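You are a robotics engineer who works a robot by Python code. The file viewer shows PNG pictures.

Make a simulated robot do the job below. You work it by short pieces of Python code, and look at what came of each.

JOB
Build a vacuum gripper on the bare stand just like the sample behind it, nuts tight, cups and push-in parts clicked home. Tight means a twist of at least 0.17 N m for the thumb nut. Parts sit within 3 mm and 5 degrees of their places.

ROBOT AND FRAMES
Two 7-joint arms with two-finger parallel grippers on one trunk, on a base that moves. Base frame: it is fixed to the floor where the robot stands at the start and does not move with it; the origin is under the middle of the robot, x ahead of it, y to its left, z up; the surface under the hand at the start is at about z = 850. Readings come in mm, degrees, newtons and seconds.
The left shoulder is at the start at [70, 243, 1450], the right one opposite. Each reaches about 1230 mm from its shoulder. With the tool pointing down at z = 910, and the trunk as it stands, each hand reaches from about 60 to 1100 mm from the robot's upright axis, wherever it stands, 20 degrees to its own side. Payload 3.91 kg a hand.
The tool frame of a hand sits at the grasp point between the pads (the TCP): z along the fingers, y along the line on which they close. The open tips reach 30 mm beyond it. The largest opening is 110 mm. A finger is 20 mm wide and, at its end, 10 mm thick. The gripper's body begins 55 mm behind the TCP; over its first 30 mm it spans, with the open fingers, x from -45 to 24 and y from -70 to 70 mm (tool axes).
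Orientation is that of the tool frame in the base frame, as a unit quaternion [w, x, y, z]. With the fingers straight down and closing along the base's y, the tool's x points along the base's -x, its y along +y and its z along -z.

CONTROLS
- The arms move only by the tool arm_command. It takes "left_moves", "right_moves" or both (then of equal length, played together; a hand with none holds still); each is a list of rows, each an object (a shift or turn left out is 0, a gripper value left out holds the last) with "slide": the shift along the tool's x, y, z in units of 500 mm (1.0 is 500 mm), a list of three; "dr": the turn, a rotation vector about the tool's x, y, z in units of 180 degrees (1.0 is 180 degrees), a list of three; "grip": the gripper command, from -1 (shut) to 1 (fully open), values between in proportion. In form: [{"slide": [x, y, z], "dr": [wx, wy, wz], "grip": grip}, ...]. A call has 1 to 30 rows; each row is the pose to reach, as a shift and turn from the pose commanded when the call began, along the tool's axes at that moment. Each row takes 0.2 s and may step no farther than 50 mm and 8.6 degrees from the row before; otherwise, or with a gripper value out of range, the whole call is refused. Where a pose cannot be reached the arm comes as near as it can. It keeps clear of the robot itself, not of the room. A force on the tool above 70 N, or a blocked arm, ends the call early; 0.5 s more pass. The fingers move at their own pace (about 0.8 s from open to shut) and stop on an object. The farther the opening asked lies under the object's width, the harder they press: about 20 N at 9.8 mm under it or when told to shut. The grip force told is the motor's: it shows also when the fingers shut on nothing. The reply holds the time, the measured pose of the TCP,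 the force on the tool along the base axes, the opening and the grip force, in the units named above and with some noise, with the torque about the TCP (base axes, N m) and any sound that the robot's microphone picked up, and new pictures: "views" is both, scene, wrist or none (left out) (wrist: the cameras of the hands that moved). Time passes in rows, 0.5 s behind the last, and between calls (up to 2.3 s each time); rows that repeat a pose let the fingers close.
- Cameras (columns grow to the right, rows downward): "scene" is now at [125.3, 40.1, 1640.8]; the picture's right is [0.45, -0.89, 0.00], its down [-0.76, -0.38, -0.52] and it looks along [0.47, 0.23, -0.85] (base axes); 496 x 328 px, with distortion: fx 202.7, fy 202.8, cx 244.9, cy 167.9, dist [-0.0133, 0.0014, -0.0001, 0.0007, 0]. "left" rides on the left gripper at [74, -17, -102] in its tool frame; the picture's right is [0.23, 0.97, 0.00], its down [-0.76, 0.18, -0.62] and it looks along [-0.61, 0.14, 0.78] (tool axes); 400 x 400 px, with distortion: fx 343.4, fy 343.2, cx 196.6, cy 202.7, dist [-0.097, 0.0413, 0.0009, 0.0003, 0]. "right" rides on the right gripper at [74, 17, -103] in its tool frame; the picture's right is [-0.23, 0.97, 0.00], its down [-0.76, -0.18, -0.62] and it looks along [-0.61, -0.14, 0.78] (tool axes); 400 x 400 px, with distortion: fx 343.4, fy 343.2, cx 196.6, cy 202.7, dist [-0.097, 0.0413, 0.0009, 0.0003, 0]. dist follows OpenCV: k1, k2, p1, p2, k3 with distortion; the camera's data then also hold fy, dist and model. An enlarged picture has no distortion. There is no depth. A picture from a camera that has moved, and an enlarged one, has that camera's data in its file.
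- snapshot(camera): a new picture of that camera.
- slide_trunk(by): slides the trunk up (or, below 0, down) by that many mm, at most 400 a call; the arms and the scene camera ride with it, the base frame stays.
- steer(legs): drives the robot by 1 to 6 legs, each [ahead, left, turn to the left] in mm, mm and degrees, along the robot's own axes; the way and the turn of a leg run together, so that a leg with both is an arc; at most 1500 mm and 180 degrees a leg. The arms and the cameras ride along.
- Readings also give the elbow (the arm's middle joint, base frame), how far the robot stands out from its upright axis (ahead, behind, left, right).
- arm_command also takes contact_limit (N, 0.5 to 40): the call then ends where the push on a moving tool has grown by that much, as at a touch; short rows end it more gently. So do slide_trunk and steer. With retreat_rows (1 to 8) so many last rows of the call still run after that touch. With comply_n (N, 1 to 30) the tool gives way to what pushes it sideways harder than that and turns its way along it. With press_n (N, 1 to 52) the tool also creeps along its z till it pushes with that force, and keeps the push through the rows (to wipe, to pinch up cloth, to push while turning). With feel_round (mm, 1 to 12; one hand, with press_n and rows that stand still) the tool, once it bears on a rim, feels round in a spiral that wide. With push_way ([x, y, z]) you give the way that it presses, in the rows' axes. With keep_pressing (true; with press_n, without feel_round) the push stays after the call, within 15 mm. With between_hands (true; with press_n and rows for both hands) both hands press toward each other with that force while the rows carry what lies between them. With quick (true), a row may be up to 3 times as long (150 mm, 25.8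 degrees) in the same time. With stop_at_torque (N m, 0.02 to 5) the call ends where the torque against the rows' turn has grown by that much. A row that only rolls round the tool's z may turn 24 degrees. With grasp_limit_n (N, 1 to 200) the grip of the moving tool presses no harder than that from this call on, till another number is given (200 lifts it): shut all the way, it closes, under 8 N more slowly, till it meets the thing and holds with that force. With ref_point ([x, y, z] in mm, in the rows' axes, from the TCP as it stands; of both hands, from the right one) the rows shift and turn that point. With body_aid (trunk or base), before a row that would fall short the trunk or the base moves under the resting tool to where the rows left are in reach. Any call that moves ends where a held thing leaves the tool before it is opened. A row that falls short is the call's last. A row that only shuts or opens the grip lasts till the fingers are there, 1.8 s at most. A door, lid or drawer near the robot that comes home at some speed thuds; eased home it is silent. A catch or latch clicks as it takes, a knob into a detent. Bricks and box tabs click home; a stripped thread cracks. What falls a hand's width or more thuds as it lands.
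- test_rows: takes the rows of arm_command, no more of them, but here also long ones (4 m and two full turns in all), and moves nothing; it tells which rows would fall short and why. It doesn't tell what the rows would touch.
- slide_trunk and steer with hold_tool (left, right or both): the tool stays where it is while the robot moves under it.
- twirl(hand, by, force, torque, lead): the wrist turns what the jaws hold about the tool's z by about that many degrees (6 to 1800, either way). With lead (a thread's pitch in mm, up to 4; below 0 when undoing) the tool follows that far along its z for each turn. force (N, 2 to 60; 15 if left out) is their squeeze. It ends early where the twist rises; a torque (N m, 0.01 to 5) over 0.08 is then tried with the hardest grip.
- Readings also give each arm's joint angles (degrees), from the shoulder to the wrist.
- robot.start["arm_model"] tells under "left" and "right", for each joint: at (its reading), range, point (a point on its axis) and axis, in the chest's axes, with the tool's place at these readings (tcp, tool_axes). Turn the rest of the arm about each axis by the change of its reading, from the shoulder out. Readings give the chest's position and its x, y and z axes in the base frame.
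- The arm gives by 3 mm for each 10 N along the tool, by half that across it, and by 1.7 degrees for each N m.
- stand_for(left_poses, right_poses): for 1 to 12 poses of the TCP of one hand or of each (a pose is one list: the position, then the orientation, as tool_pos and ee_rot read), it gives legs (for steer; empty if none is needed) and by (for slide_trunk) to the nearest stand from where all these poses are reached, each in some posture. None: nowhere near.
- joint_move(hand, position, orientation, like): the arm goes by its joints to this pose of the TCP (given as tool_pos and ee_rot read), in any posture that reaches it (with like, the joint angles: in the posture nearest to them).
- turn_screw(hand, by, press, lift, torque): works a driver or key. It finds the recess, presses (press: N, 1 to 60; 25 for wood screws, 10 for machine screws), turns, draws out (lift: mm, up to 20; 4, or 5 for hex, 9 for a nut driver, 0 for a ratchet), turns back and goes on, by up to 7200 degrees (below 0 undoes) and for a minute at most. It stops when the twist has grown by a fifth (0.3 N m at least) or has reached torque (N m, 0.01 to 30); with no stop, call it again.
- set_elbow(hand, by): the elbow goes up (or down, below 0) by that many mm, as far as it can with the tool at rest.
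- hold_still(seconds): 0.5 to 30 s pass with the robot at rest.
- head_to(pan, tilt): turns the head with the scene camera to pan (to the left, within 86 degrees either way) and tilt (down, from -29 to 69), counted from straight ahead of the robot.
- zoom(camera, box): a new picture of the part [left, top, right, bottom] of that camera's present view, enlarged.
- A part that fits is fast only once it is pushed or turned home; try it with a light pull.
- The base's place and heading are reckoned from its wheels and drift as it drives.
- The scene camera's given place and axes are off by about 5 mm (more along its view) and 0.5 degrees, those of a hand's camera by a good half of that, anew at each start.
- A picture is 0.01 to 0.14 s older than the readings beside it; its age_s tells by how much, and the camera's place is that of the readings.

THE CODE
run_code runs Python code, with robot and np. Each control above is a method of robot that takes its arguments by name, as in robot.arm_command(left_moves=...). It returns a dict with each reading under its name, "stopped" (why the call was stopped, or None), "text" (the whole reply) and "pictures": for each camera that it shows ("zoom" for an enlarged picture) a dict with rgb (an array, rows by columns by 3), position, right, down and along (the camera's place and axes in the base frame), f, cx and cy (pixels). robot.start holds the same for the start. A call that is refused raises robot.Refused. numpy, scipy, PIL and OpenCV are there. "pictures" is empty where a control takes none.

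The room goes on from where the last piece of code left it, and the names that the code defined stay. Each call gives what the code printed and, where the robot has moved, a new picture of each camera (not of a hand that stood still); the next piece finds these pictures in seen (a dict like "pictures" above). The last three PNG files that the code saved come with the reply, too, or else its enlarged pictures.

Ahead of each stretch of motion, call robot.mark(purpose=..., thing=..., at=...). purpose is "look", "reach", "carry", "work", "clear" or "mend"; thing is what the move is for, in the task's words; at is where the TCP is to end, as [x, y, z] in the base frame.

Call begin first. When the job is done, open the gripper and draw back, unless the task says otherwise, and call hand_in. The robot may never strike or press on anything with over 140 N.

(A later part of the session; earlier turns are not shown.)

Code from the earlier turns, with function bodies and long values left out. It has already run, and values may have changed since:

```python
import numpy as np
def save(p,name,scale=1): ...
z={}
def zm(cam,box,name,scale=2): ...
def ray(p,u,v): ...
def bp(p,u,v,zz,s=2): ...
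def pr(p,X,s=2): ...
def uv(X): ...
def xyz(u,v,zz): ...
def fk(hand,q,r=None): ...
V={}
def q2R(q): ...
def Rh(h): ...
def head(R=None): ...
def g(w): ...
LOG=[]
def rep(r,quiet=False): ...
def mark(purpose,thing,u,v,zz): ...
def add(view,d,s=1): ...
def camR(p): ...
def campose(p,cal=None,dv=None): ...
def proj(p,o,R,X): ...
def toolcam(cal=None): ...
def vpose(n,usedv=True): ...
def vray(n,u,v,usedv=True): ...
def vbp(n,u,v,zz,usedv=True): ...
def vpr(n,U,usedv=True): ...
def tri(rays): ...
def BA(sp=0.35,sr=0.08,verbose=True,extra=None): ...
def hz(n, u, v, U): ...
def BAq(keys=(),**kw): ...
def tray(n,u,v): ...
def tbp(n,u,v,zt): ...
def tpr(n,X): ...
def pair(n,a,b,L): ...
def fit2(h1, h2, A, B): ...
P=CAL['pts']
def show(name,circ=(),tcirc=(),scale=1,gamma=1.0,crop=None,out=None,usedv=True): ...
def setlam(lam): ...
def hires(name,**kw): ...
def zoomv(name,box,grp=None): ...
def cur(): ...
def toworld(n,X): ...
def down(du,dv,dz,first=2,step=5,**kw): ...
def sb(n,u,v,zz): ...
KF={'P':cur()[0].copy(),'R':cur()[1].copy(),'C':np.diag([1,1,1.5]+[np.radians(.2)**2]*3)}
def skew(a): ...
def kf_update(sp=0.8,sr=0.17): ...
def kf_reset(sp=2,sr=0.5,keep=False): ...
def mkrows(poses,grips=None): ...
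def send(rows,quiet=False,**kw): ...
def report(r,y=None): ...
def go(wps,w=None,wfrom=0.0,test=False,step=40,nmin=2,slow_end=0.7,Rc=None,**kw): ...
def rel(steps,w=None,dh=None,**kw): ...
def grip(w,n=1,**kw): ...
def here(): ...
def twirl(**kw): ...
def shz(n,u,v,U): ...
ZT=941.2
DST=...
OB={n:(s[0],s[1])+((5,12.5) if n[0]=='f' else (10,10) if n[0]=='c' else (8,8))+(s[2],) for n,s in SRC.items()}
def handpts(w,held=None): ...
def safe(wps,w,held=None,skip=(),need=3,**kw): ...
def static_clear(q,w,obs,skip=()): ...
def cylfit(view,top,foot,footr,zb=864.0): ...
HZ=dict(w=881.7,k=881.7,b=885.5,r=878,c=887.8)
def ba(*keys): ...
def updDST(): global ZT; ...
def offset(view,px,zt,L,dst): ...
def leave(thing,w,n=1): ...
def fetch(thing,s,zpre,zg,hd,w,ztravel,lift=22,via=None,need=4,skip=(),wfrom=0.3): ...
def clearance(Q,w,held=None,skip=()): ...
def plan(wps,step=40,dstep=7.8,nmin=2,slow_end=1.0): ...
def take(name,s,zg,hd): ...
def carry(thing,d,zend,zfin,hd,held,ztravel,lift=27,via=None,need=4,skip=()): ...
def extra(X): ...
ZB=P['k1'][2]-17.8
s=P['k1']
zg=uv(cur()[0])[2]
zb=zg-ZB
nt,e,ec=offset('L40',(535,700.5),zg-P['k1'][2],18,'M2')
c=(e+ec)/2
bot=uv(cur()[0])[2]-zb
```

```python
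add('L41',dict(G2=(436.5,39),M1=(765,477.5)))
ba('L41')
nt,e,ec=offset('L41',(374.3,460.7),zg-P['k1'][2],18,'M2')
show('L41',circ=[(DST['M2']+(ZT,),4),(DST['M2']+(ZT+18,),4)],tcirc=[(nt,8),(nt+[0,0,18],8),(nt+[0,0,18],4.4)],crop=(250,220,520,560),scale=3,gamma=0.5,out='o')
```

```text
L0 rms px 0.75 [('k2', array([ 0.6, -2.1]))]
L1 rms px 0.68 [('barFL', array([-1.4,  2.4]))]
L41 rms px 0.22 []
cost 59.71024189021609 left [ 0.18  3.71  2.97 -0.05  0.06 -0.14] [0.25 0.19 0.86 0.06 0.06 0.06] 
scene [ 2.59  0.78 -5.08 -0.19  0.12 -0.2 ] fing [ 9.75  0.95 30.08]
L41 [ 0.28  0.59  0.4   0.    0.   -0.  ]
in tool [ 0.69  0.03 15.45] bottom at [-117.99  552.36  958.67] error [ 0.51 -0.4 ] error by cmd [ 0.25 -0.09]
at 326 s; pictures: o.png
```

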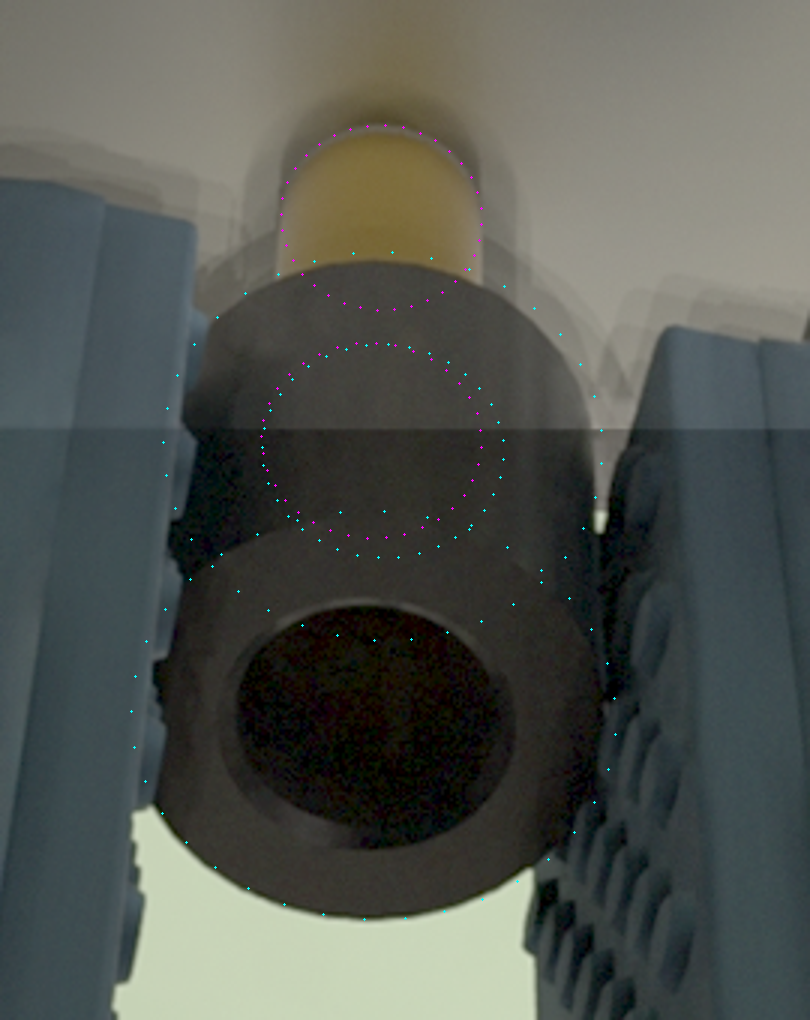

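```python
mark('carry','second black spacer',DST['M2'][0],DST['M2'][1],ZT+zb)
r=rel([(0.4,-0.7,0.3)]+[(0.4,-0.7,-a) for a in (3,7,12,17,21)],contact_limit=6)
bot=uv(cur()[0])[2]-zb;print('bottom',bot)
p=hires('L41b',k=4,region=(100,60,300,230))
assert bot<ZT+1.8
r=leave('second black spacer',24);OB['M2']=DST['M2']+(8,8,966)
r=fetch('V-block',(-252.7,665.9),954,924.5,203,22,1012,lift=32,via=[(-150,580,1012,203)],wfrom=0.4)
p=hires('L42',k=3)
```

```text
t 327.9 uvz [-116.74  551.99  975.36] hd 202.8 tilt [0.05 0.02] | cmd [-117.21  552.02  975.36] 203.0 | F [-0.29 -0.42 -0.9 ] T [ 0.01 -0.   -0.03] w 14.8 ff 19.7 ["stopped in row 6 (left hand): the force on the tool changed by as much as was asked; the commanded pose now lies on the row's line, as far along as the tool got"]
bottom 942.1608078364995
t 328.5 uvz [-116.96  552.    974.87] hd 202.8 tilt [ 0.09 -0.03] | cmd [-117.17  552.01  975.12] 203.0 | F [ 0.11 -0.15 -0.09] T [-0.01  0.    0.01] w 23.9 ff 0.1 []
[('f2', (9.9, [-253.0, 666.0, 954.0, 203.0])), ('M2', (11.2, [-119.0, 553.0, 1007.0, 203.0])), ('M1', (15.4, [-137.0, 569.0, 1011.0, 203.0]))]
t 331.2 uvz [-252.92  666.83  953.9 ] hd 203.1 tilt [0.26 0.22] | cmd [-252.74  666.09  953.96] 203.0 | F [-0.33  1.01 -0.6 ] T [ 0.03 -0.02 -0.02] w 22.0 ff 0.0 []
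at 331 s; pictures: scene, left, L41b.png, L42.png
```

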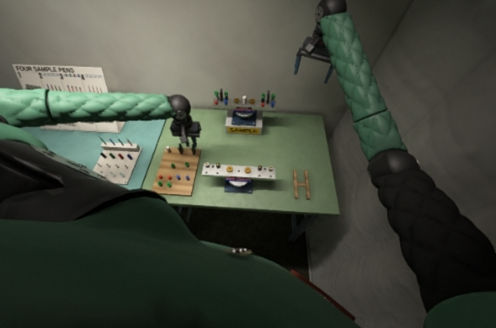

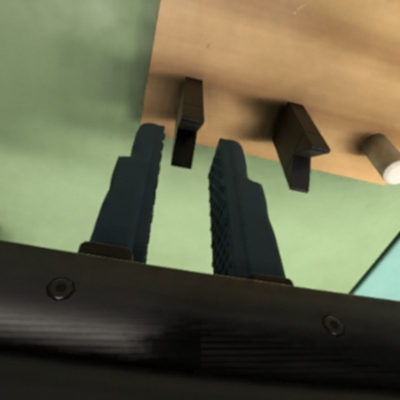

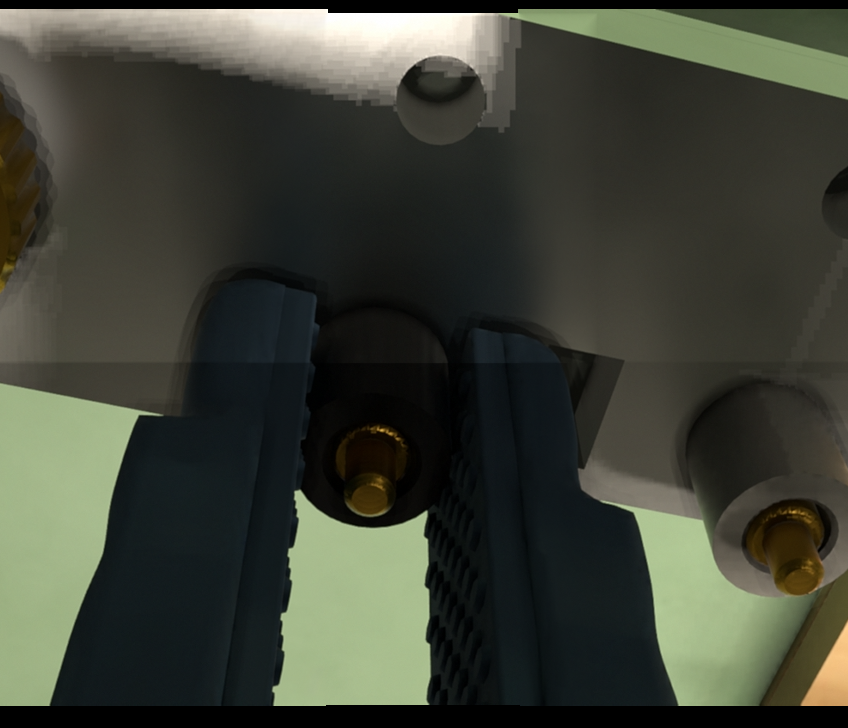

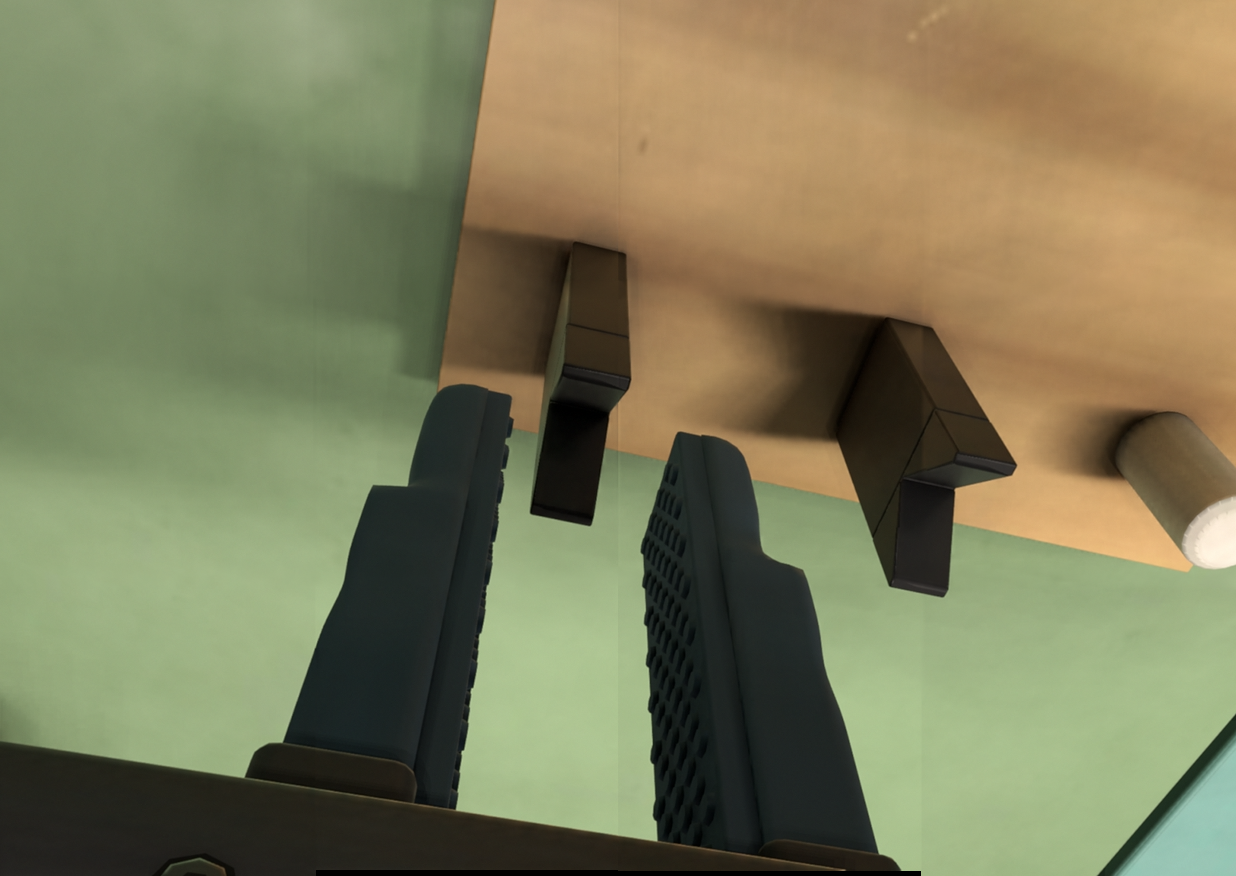

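```python
add('L42',dict(f2b=(531,513),f1b=(890,585)))
ba('L42','f1b','f2b')
zf=P['f2b'][2]
T=np.array([vbp('L42',*q,zf) for q in [(565,364),(630,377),(592,525),(531,513)]]);print(T,[vbp('L42',*q,ZB) for q in [(574,242),(627,253)]])
s=T.mean(0);hd=203+np.degrees(np.arctan2(-((T[2]+T[3])-(T[0]+T[1]))[0],((T[2]+T[3])-(T[0]+T[1]))[1]));print(s,hd)
zg=take('f2',s,924,203);zb=zg-ZB;print(zb)
p=hires('L43',k=4,region=(120,40,280,240))
d=DST['Q2']
r=carry('V-block',d,ZT+zb+22,ZT+zb,203,(13,zb+12),1052,lift=25,via=[(-190,640,1025,203),(-20,590,1050,203)],need=1.5)
p=hires('L44',k=4,region=(60,0,340,260))
```

```text
L0 rms px 0.76 [('k2', array([ 0.6, -2.1]))]
L1 rms px 0.66 [('barFL', array([-1.4,  2.3]))]
L42 rms px 0.32 []
cost 61.78159535283079 left [ 0.19  3.73  2.97 -0.06  0.06 -0.12] [0.24 0.19 0.86 0.06 0.06 0.06] 
scene [ 2.27  0.74 -5.   -0.19  0.14 -0.19] fing [ 9.75  0.94 30.06]
L42 [-0.92  0.22 -0.03  0.    0.   -0.  ]
f2b [-247.91  678.55  917.22] [0.42 0.31 1.05]
f1b [-307.87  678.95  916.8 ] [0.37 0.31 0.96]
[[-248.01  653.29  917.22]
 [-257.36  653.07  917.22]
 [-257.63  678.59  917.22]
 [-247.92  678.63  917.22]] [array([-247.83,  653.62,  865.22]), array([-257.58,  653.32,  865.22])]
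[-252.73  665.9   917.22] 203.20814123496254
t 332.2 uvz [-252.54  665.35  923.74] hd 203.0 tilt [0.27 0.12] | cmd [-252.68  665.8   923.91] 203.0 | F [-0.24  0.21 -0.2 ] T [-0.01  0.    0.  ] w 22.0 ff 0.0 []
t 333.1 uvz [-252.51  666.18  924.29] hd 203.0 tilt [-0.07  0.13] | cmd [-252.67  665.85  923.99] 203.0 | F [-0.2  -0.12  1.1 ] T [0.07 0.   0.02] w 9.3 ff 20.0 []
59.07394807535411
[('M3', (0.0, [67.0, 554.0, 1035.0, 203.0])), ('M4', (1.0, [73.0, 552.0, 1022.0, 203.0])), ('bar', (9.6, [73.0, 552.0, 1022.0, 203.0]))]
Traceback (most recent call last):
  File "code77", line 10, in <module>
    r=carry('V-block',d,ZT+zb+22,ZT+zb,203,(13,zb+12),1052,lift=25,via=[(-190,640,1025,203),(-20,590,1050,203)],need=1.5)
  File "code69", line 13, in carry
    safe(wps,ST['r']['left_grip_width'],held=held,need=need,skip=('board',)+tuple(skip))
    ~~~~^^^^^^^^^^^^^^^^^^^^^^^^^^^^^^^^^^^^^^^^^^^^^^^^^^^^^^^^^^^^^^^^^^^^^^^^^^^^^^^^
  File "code58", line 33, in safe
    assert c[0][1][0]>=need,'too close'
           ^^^^^^^^^^^^^^^^
AssertionError: too close
at 333 s; pictures: scene, left, L43.png
```

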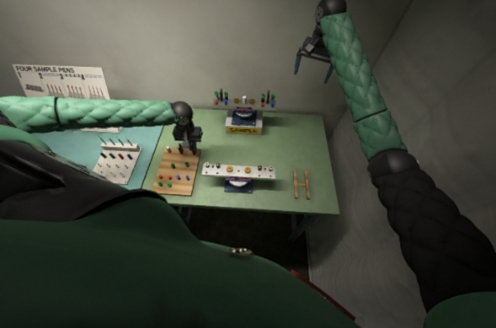

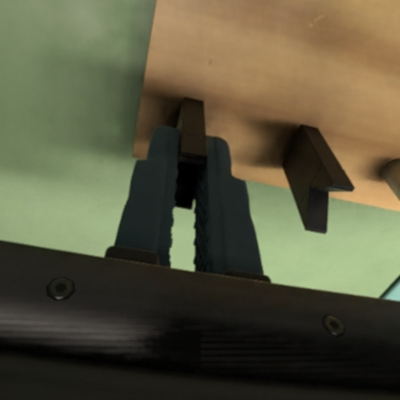

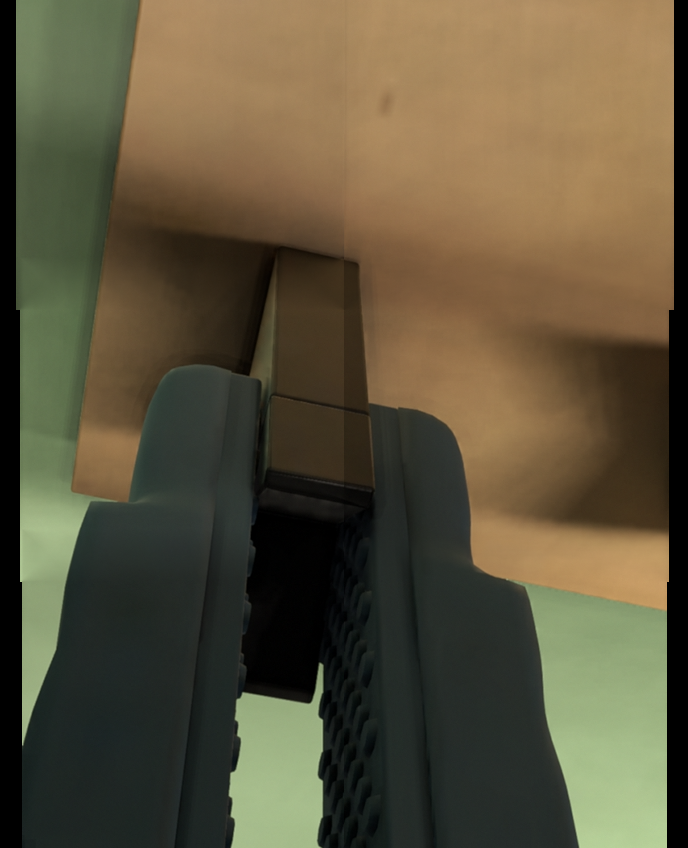

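```python
_hp=handpts
def handpts(w,held=None):
    if held and held[0]=='f':
        return np.vstack([_hp(w),[(x,y,zz) for x in(-13,0,13) for y in(-5,5) for zz in(30,45,held[1])],[(x,y,held[1]+14) for x in(-7,7) for y in(-4,4)]])
    return _hp(w,held)
u0,v0,z0,h0=here();d=DST['Q2']
wps=[(u0,v0,z0+22,h0),(-170,640,1020,203),(d[0]-25,d[1]+12,1052,203.05),(d[0],d[1],1040,203.05),(d[0],d[1],ZT+zb+21,203.05)]
safe(wps,9.3,held=('f',zb),skip=('board',),need=5)
mark('carry','V-block',d[0],d[1],ZT+zb)
r=go(wps)
p=hires('L44',k=4,region=(60,0,340,260))
zm('scene',[235,150,285,185],'sv')
```

```text
[('bar', (6.6, [73.0, 552.0, 1021.0, 203.0])), ('M3', (8.0, [66.0, 556.0, 1046.0, 203.0])), ('M4', (9.0, [73.0, 552.0, 1021.0, 203.0]))]
t 336.5 uvz [  73.52  553.24 1019.75] hd 203.1 tilt [-0.04 -0.01] | cmd [  73.    552.59 1020.43] 203.1 | F [-0.83  1.11 -1.1 ] T [-0.01 -0.02 -0.01] w 9.3 ff 20.0 []
at 336 s; pictures: scene, left, L44.png, sv.png
```

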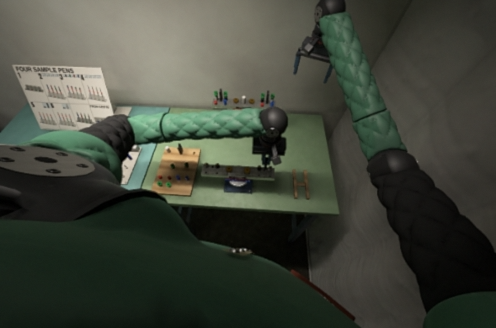

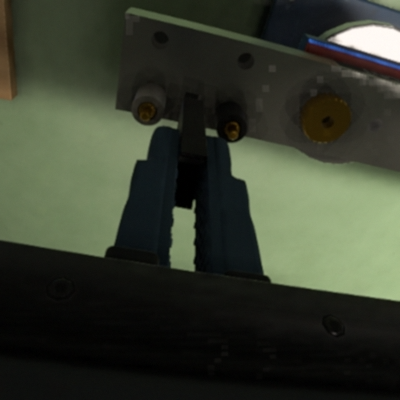

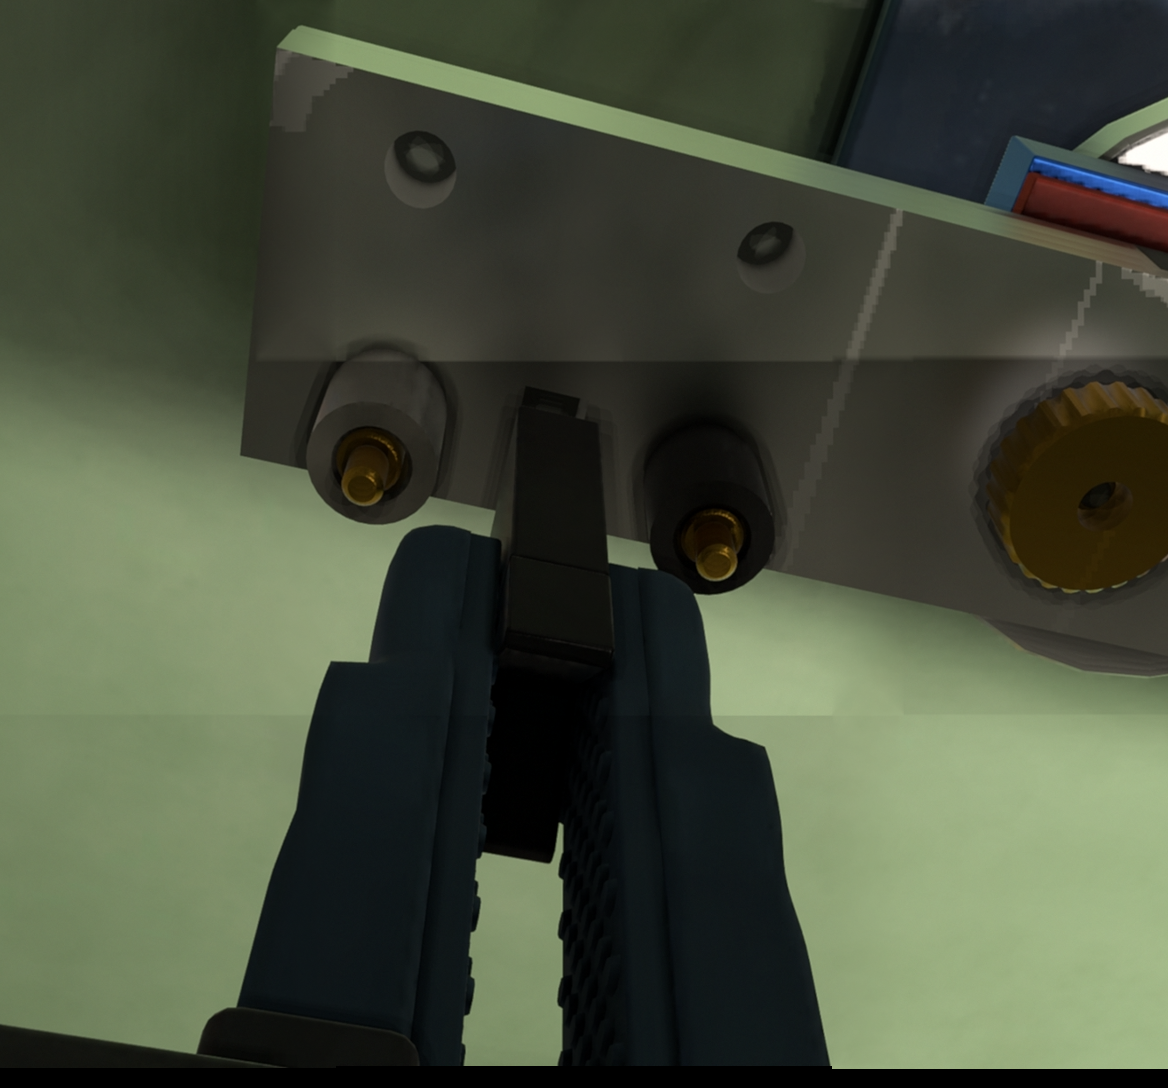

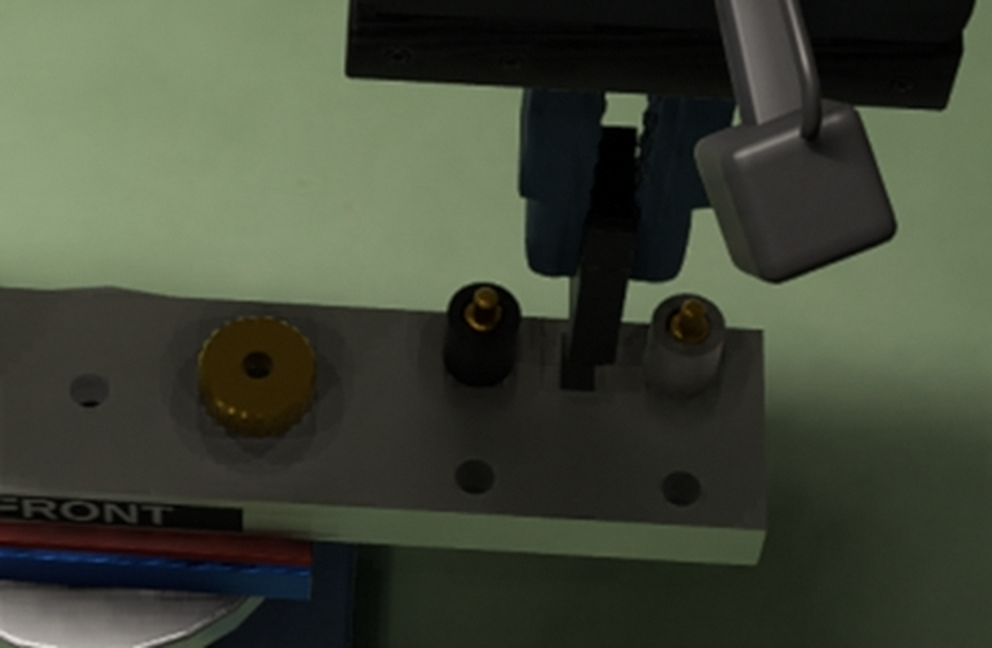

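```python
add('L44',dict(G4=(420.5,169.5),G3=(771.5,257.5),M4=(362,490),M3=(717.5,566)))
ba('L44');updDST()
def forkoff(view,a,b,zb,dst):
    A,B=tbp(view,*a,zb),tbp(view,*b,zb);c=(A+B)/2-[12.9,0,0];print('foot',A,B,'centre',c)
    w=toworld(view,c);e=np.array(DST[dst])-w[:2];cc=uv(KF['P']+KF['R']@c);ec=np.array(DST[dst])-cc[:2];print(w,e,ec);return c,e,ec
c,e,ec=forkoff('L44',(518,407),(599,421),zb,'Q2')
print('top',[tbp('L44',*q,zb-52) for q in [(504,633),(613,653),(551,862)]])
print('slot',[vbp('L44',*q,ZT) for q in [(526,387),(581,398)]],DST['Q2'])
show('L44',crop=(440,360,680,700),scale=3,gamma=0.5,out='o',tcirc=[(c+[12.9,-4.9,0],0.01),(c+[12.9,4.9,0],0.01)])
zm('scene',[160,135,210,168],'sv')
```

```text
L0 rms px 0.77 [('k2', array([ 0.6, -2.1]))]
L1 rms px 0.66 [('barFL', array([-1.4,  2.3]))]
L44 rms px 0.34 []
cost 62.52123973896197 left [ 0.21  3.72  2.96 -0.06  0.05 -0.13] [0.24 0.19 0.86 0.06 0.06 0.06] 
scene [ 2.33  0.73 -5.07 -0.19  0.14 -0.2 ] fing [ 9.75  0.95 30.07]
L44 [-0.34  0.07 -0.32  0.    0.   -0.  ]
bar [-33.29 538.08] 0.09 940.75 max res 0.12
foot [12.61 -5.37 59.07] [13.15  4.36 59.07] centre [-0.02 -0.5  59.07]
[ 73.77 552.97 960.36] [-0.98 -0.73] [-0.69 -0.37]
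top [array([12.38, -5.09,  7.07]), array([12.6 ,  4.83,  7.07]), array([-12.42,   4.79,   7.07])]
slot [array([ 77.13, 545.06, 940.75]), array([ 69.74, 544.83, 940.75])] (np.float64(72.79126782276451), np.float64(552.2410780497138))
at 336 s; pictures: o.png, sv.png
```

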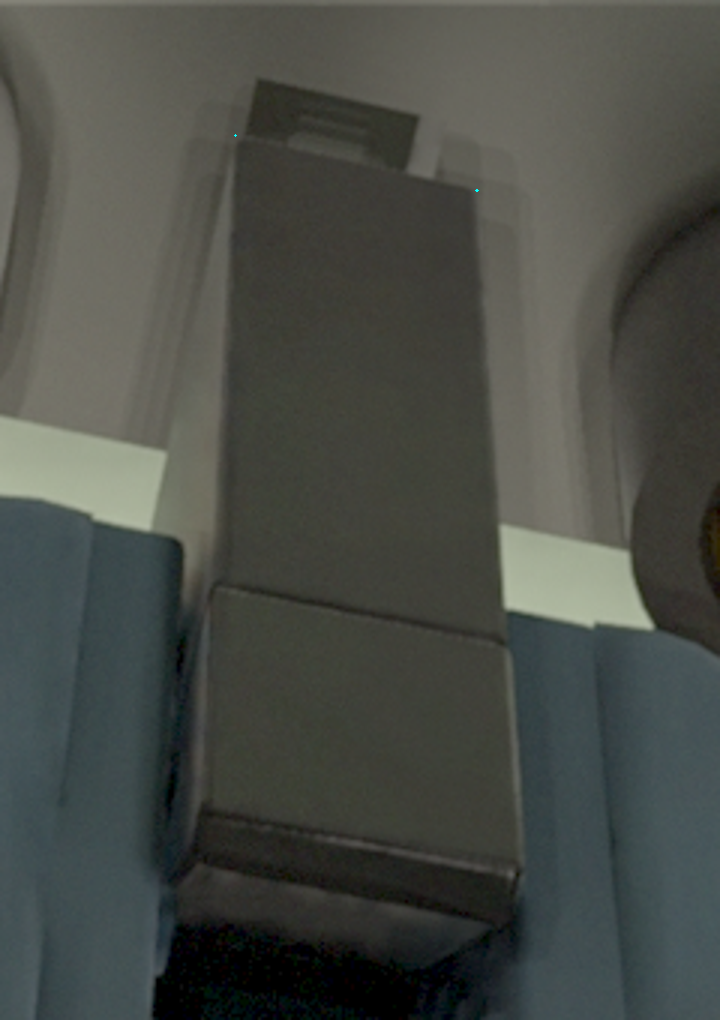

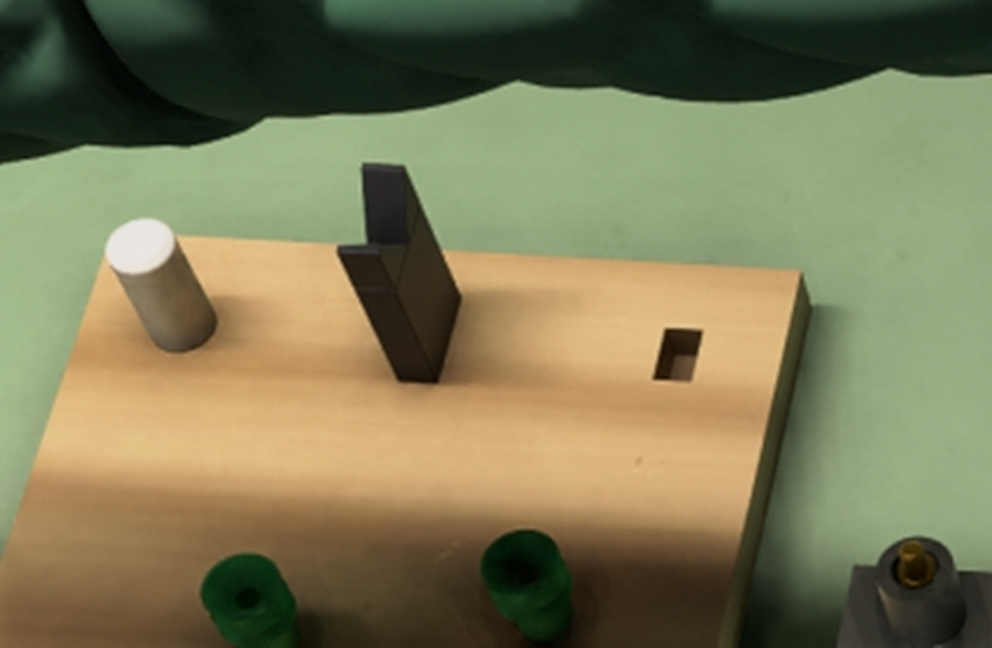

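```python
z['sv']['cam']='scene';V['s_sv']=z['sv']
print(np.array([sb('s_sv',*q,ZB) for q in [(665,329),(703,330),(691,380),(653,379)]]),[sb('s_sv',*q,ZB) for q in [(399,380),(438,381),(461,297)]])
cc=(e+ec)/2
r=down(cc[0],cc[1],-22,first=3,step=4,contact_limit=8)
print('foot',uv(cur()[0])[2]-zb-ZT)
p=hires('L45',k=4,region=(100,40,300,240))
```

```text
[[-257.52  673.02  865.22]
 [-248.36  673.33  865.22]
 [-248.42  658.67  865.22]
 [-257.52  658.36  865.22]] [array([-317.83,  654.06,  865.22]), array([-308.5 ,  654.39,  865.22]), array([-308.51,  679.15,  865.22])]
t 337.9 uvz [  72.93  551.73 1000.63] hd 203.0 tilt [0.07 0.07] | cmd [ 72.2  552.02 998.58] 203.1 | F [2.61 0.52 6.6 ] T [-0.08 -0.11  0.02] w 9.3 ff 20.2 []
foot 0.8077678158252866
at 338 s; pictures: scene, left, L45.png
```

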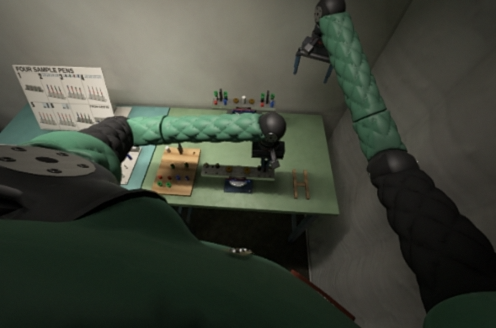

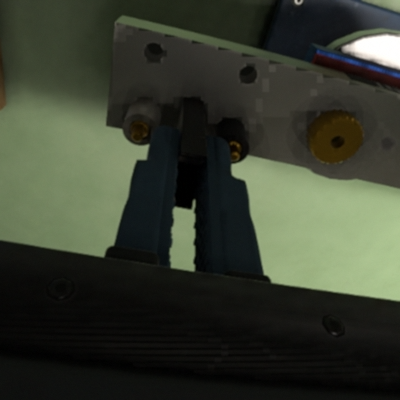

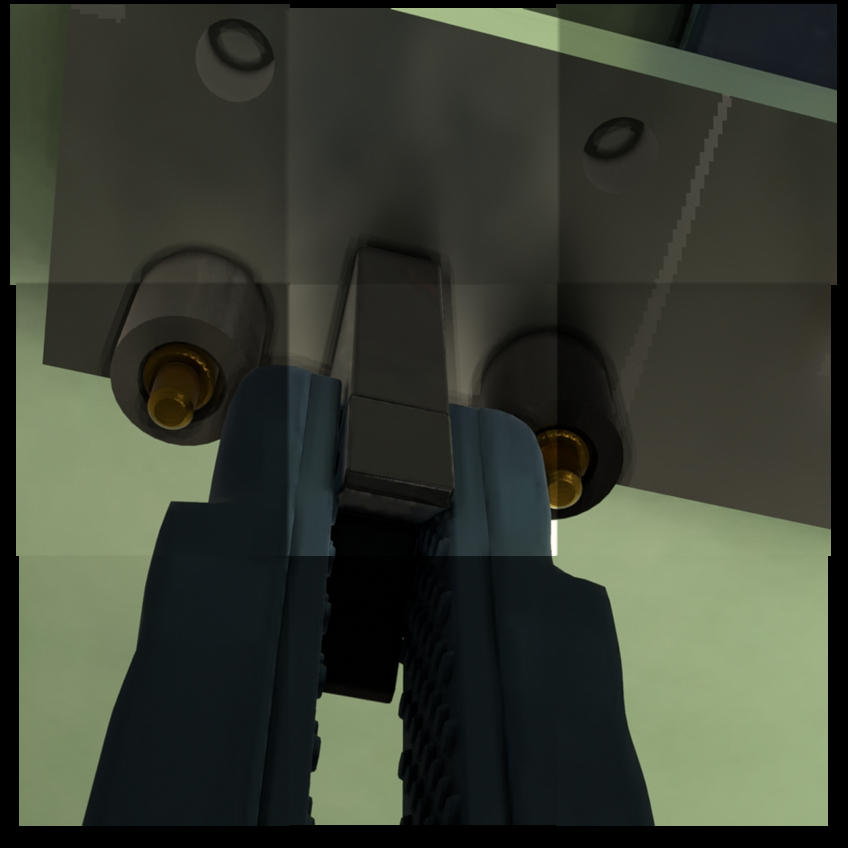

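```python
mark('work','V-block',d[0],d[1],ZT+zb)
r=rel([(0,0,0)]*6,press_n=20)
print('foot',uv(cur()[0])[2]-zb-ZT)
p=hires('L46',k=4,region=(100,40,300,240))
```

```text
t 339.4 uvz [  73.07  551.66 1000.63] hd 203.0 tilt [0.03 0.13] | cmd [  72.21  552.01 1000.63] 203.1 | F [ 1.1  -1.2  18.53] T [-0.   -0.01 -0.04] w 9.3 ff 20.0 []
foot 0.8036277756147001
at 339 s; pictures: scene, L46.png
```

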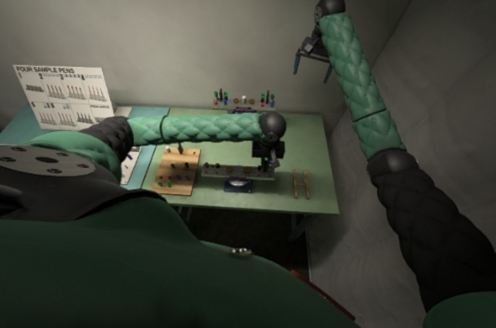

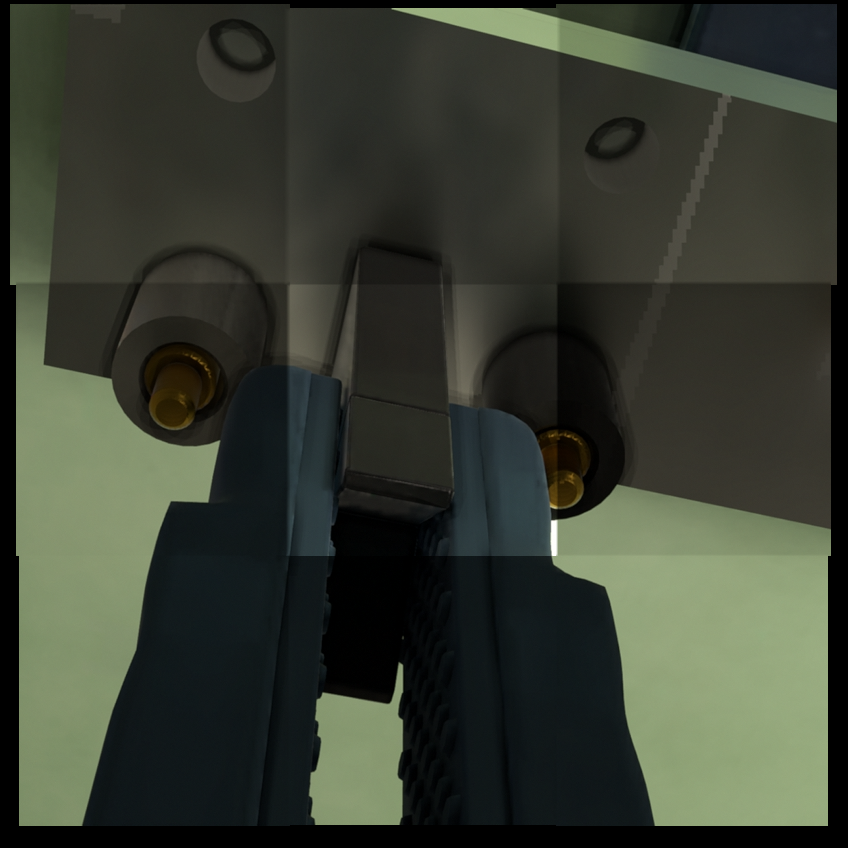

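```python
for l in LOG[-2:]: print([k for k in l.keys()]);print('\n'.join(a for a in l['text'].split('\n') if not a.startswith('right')));print()
add('L46',dict(G4=(236,60),G3=(622.5,155),M4=(172,413),M3=(564,494)))
ba('L46')
print([toworld('L46',tbp('L46',*q,zb)) for q in [(360,250),(441,264)]],ZT)
zoomv('Z46',[160,75,226,141],'L46');show('Z46',scale=2,gamma=0.5)
zm('scene',[245,155,285,182],'sv')
```

```text
['stopped', 'text', 'time', 'left_tool_pos', 'left_ee_rot', 'left_force', 'left_torque', 'left_grip_width', 'left_finger_force', 'left_joint angles', 'left_elbow', 'right_tool_pos', 'right_ee_rot', 'right_force', 'right_torque', 'right_grip_width', 'right_finger_force', 'right_joint angles', 'right_elbow', "left joints allow a turn about the tool's z of", 'trunk travel left (down, up)', 'robot x, y, heading', 'stands out', 'chest position', 'chest axes', 'head pan, tilt', 'rows', 'campose']
time: 337.9
left_tool_pos: [535.9, 149.3, 1001.1]
left_ee_rot: [0.001, -0.2, 0.98, -0.001]
left_force: [1.5, -2.2, 6.6]
left_torque: [-0.13, 0.03, 0.02]
left_grip_width: 9.3
left_finger_force: 20.2
left_joint angles: [36.7, 45.0, -62.3, 127.3, 52.8, -99.4, 92.9]
left_elbow: [324.7, 602.8, 1137.0]
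left joints allow a turn about the tool's z of: [280.0, -90.0]
trunk travel left (down, up): [-896.0, 44.0]
robot x, y, heading: [0.6, 1.4, -0.2]
stands out: [945.0, 270.0, 698.0, 317.0]
chest position: [14.4, 4.5, 1449.9]
chest axes: [[1.0, -0.0001, -0.0096], [0.0, 1.0, -0.0029], [0.0096, 0.0029, 0.9999]]
head pan, tilt: [26.6, 58.1]

['stopped', 'text', 'time', 'left_tool_pos', 'left_ee_rot', 'left_force', 'left_mean force', 'left_torque', 'left_grip_width', 'left_finger_force', 'left_joint angles', 'left_elbow', 'right_tool_pos', 'right_ee_rot', 'right_force', 'right_mean force', 'right_torque', 'right_grip_width', 'right_finger_force', 'right_joint angles', 'right_elbow', "left joints allow a turn about the tool's z of", 'trunk travel left (down, up)', 'robot x, y, heading', 'stands out', 'chest position', 'chest axes', 'head pan, tilt', 'rows', 'campose']
time: 339.4
left_tool_pos: [535.9, 149.2, 1001.1]
left_ee_rot: [0.002, -0.2, 0.98, 0.0]
left_force: [-0.1, -0.2, 17.0]
left_mean force: [-0.68, -1.48, 18.53]
left_torque: [-0.01, 0.0, -0.04]
left_grip_width: 9.3
left_finger_force: 20.0
left_joint angles: [36.7, 44.9, -62.3, 127.1, 52.8, -99.4, 92.7]
left_elbow: [327.0, 602.6, 1135.6]
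left joints allow a turn about the tool's z of: [280.0, -90.0]
trunk travel left (down, up): [-896.0, 44.0]
robot x, y, heading: [0.6, 1.4, -0.2]
stands out: [945.0, 270.0, 697.0, 318.0]
chest position: [12.1, 4.2, 1451.0]
chest axes: [[1.0, 0.0, -0.0082], [0.0, 1.0, -0.0026], [0.0082, 0.0026, 1.0]]
head pan, tilt: [26.6, 58.1]

L0 rms px 0.77 [('k2', array([ 0.6, -2.1]))]
L1 rms px 0.66 [('barFL', array([-1.4,  2.3]))]
L46 rms px 0.43 []
cost 64.13519035333931 left [ 0.2   3.73  2.98 -0.06  0.05 -0.13] [0.24 0.19 0.85 0.06 0.06 0.05] 
scene [ 2.35  0.72 -5.18 -0.19  0.14 -0.2 ] fing [ 9.75  0.95 30.06]
L46 [-0.02  0.56 -0.6   0.   -0.    0.  ]
[array([ 77.64, 539.7 , 940.93]), array([ 67.89, 539.17, 940.92])] 940.7521812424769
at 339 s; pictures: Z46.png, sv.png
```

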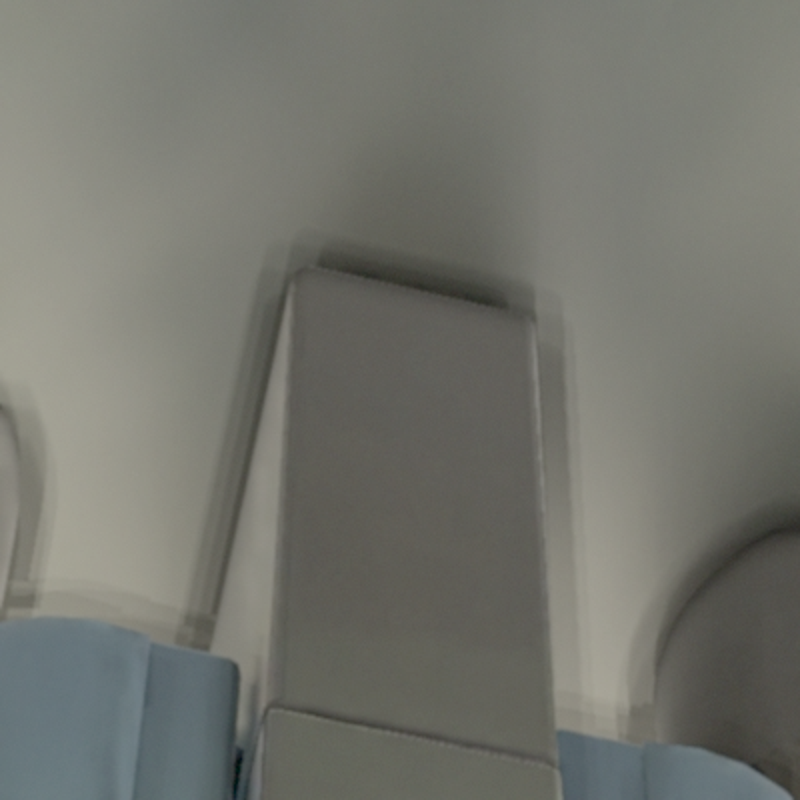

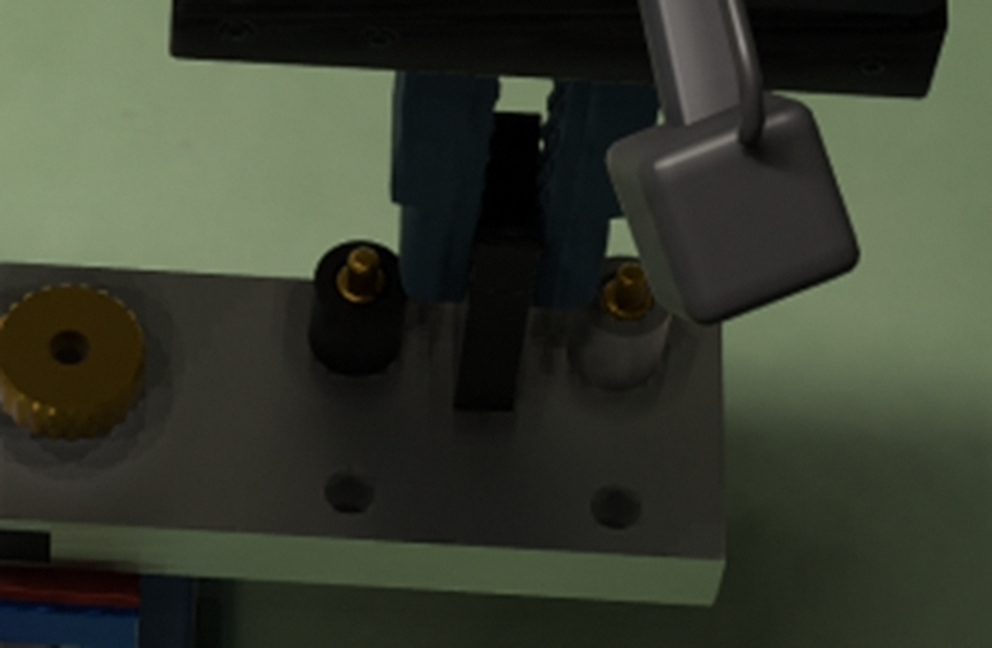

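```python
r=rel([(0,0,1),(0,0,2),(0,0,2),(0,0,2)])
print('foot',uv(cur()[0])[2]-zb-ZT, r['left_force'])
```

```text
t 340.3 uvz [  73.1   551.82 1000.61] hd 203.0 tilt [0.   0.03] | cmd [  72.22  552.   1001.29] 203.1 | F [ 0.04 -1.64 12.45] T [-0.04 -0.01  0.  ] w 9.3 ff 19.8 []
foot 0.788607882914107 [-1.0, -1.2, 11.8]
at 340 s; pictures: scene
```

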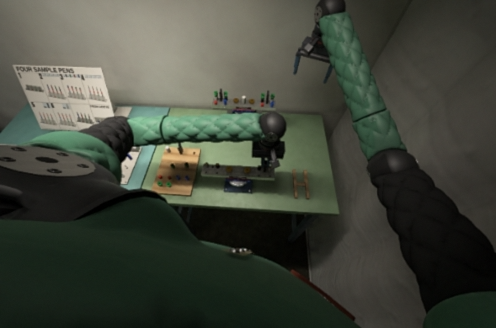

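```python
r=rel([(0,0,3),(0,0,6),(0,0,6),(0,0,6)])
print('foot',uv(cur()[0])[2]-zb-ZT, r['left_force'])
```

```text
t 341.3 uvz [  71.83  551.81 1001.71] hd 203.1 tilt [0.08 0.19] | cmd [  72.12  551.94 1002.17] 203.1 | F [ 1.64 -0.2  -0.59] T [ 0.05 -0.09  0.01] w 9.3 ff 19.5 []
foot 1.8824538083682683 [0.4, -0.6, -1.5]
at 341 s; pictures: scene
```

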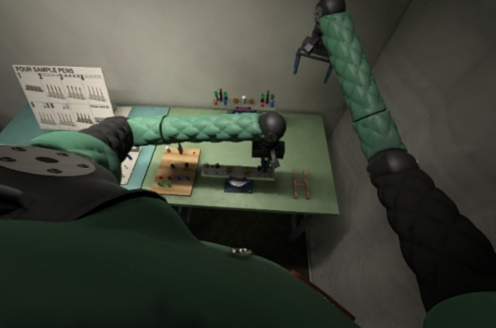

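```python
r=rel([(0,0,2),(0,0,2),(0,0,2)])
print('foot',uv(cur()[0])[2]-zb-ZT, r['left_force'])
p=hires('L47',k=4,region=(100,40,300,240))
```

```text
t 342.0 uvz [  72.18  551.67 1003.71] hd 203.1 tilt [0.07 0.03] | cmd [  72.13  551.89 1003.97] 203.1 | F [ 2.1   0.38 -0.2 ] T [ 0.03 -0.12 -0.01] w 9.3 ff 20.1 []
foot 3.8818968528621554 [1.4, -1.8, -1.0]
at 342 s; pictures: scene, L47.png
```

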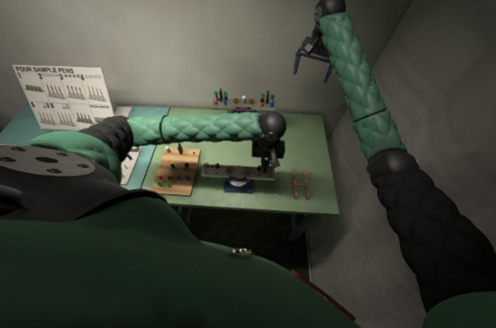

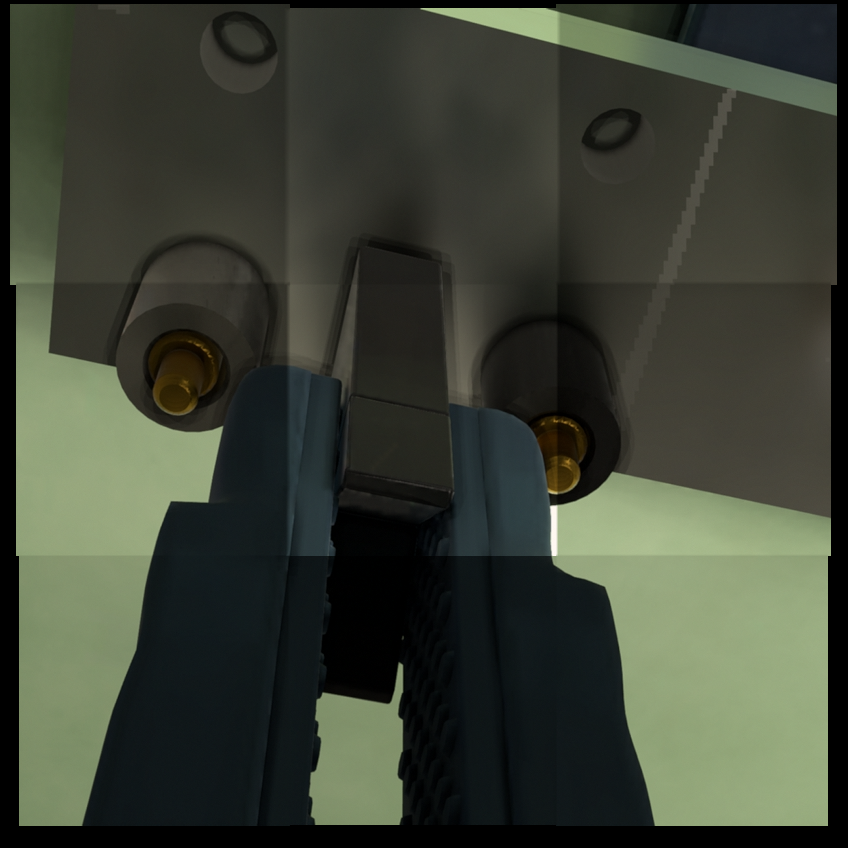

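```python
mark('mend','V-block',d[0],d[1],ZT+zb)
r=rel([(0.3,0,5),(0.6,0,11),(0.6,0,8),(0.6,0,2),(0.6,0,-2),(0.6,0,-4)])
print('foot',uv(cur()[0])[2]-zb-ZT, r['left_force'])
r=rel([(0,0,0)]*7,press_n=35)
print('foot',uv(cur()[0])[2]-zb-ZT, r['left_force'])
p=hires('L48',k=4,region=(100,40,300,240))
```

```text
t 343.5 uvz [  72.69  551.69 1000.11] hd 203.1 tilt [-0.04  0.17] | cmd [  72.73  551.87 1000.  ] 203.1 | F [1.28 1.74 3.6 ] T [-0.   -0.05  0.  ] w 9.3 ff 20.3 []
foot 0.2859389537321704 [2.1, -0.5, 3.6]
t 345.4 uvz [ 72.93 552.36 993.36] hd 203.0 tilt [-0.03  0.24] | cmd [ 72.73 551.87 993.36] 203.1 | F [-0.95 -1.09 27.48] T [-0.08  0.13  0.02] w 9.2 ff 20.6 []
foot -6.468935473610486 [-3.4, 1.0, 26.0]
at 345 s; pictures: scene, left, L48.png
```

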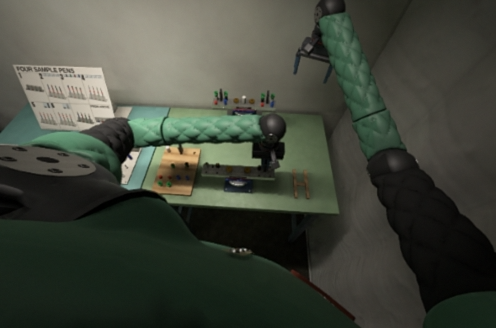

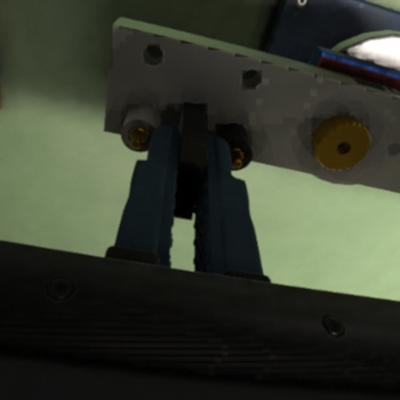

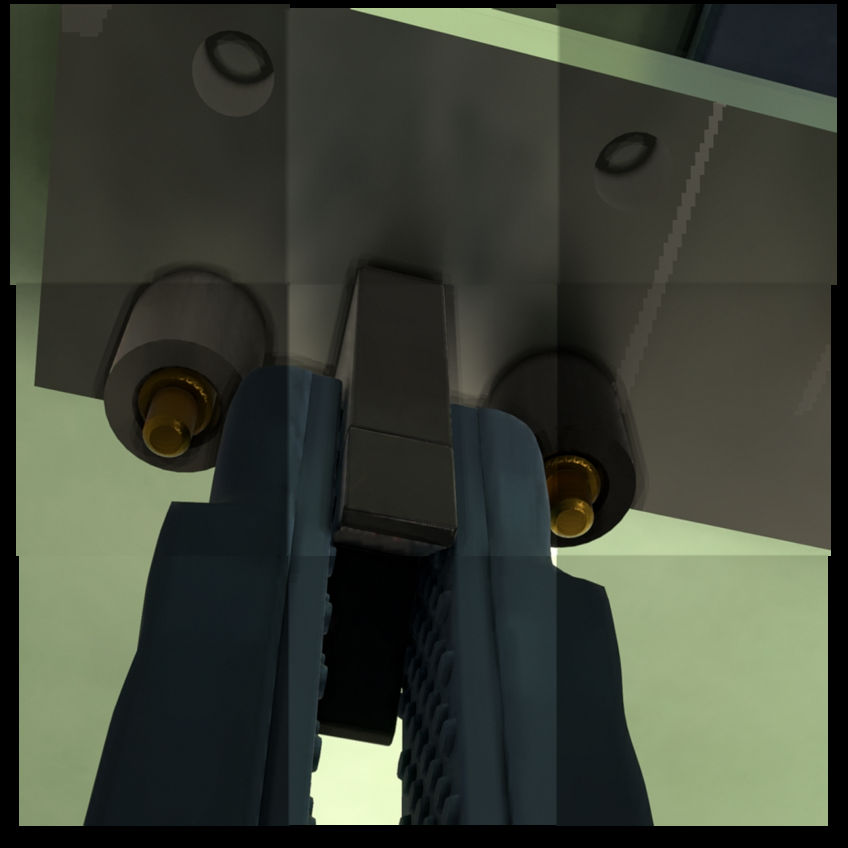

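```python
mark('work','V-block',d[0],d[1],995)
z1=uv(cur()[0])[2]
r=rel([(0,0,5),(0,0,10.5),(0,0,10.5),(0,0,10.5)])
print('rise',uv(cur()[0])[2]-z1, r['left_force'])
```

```text
t 346.4 uvz [ 71.39 551.92 993.89] hd 203.2 tilt [0.04 0.23] | cmd [ 72.54 551.88 994.08] 203.1 | F [ 0.99  0.72 -1.07] T [ 0.12 -0.1  -0.02] w 9.6 ff 20.1 []
rise 0.5308704625706469 [2.6, -0.3, -1.5]
at 346 s; pictures: scene
```

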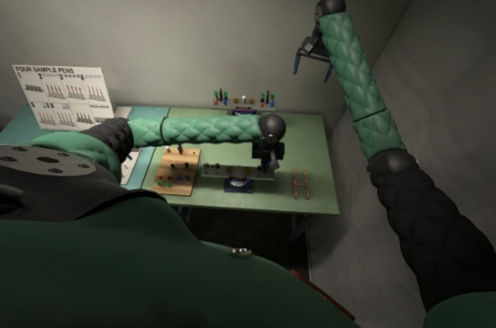

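```python
r=rel([(0,0,1.5)]*3)
print('rise',uv(cur()[0])[2]-z1, r['left_force'])
```

```text
t 347.1 uvz [ 71.9  551.73 997.25] hd 203.1 tilt [0.2  0.28] | cmd [ 72.43 551.85 996.52] 203.1 | F [ 1.85  1.97 -1.29] T [ 0.15 -0.1  -0.01] w 9.6 ff 20.1 []
rise 3.890884760583731 [1.9, -0.9, -0.8]
at 347 s; pictures: scene
```

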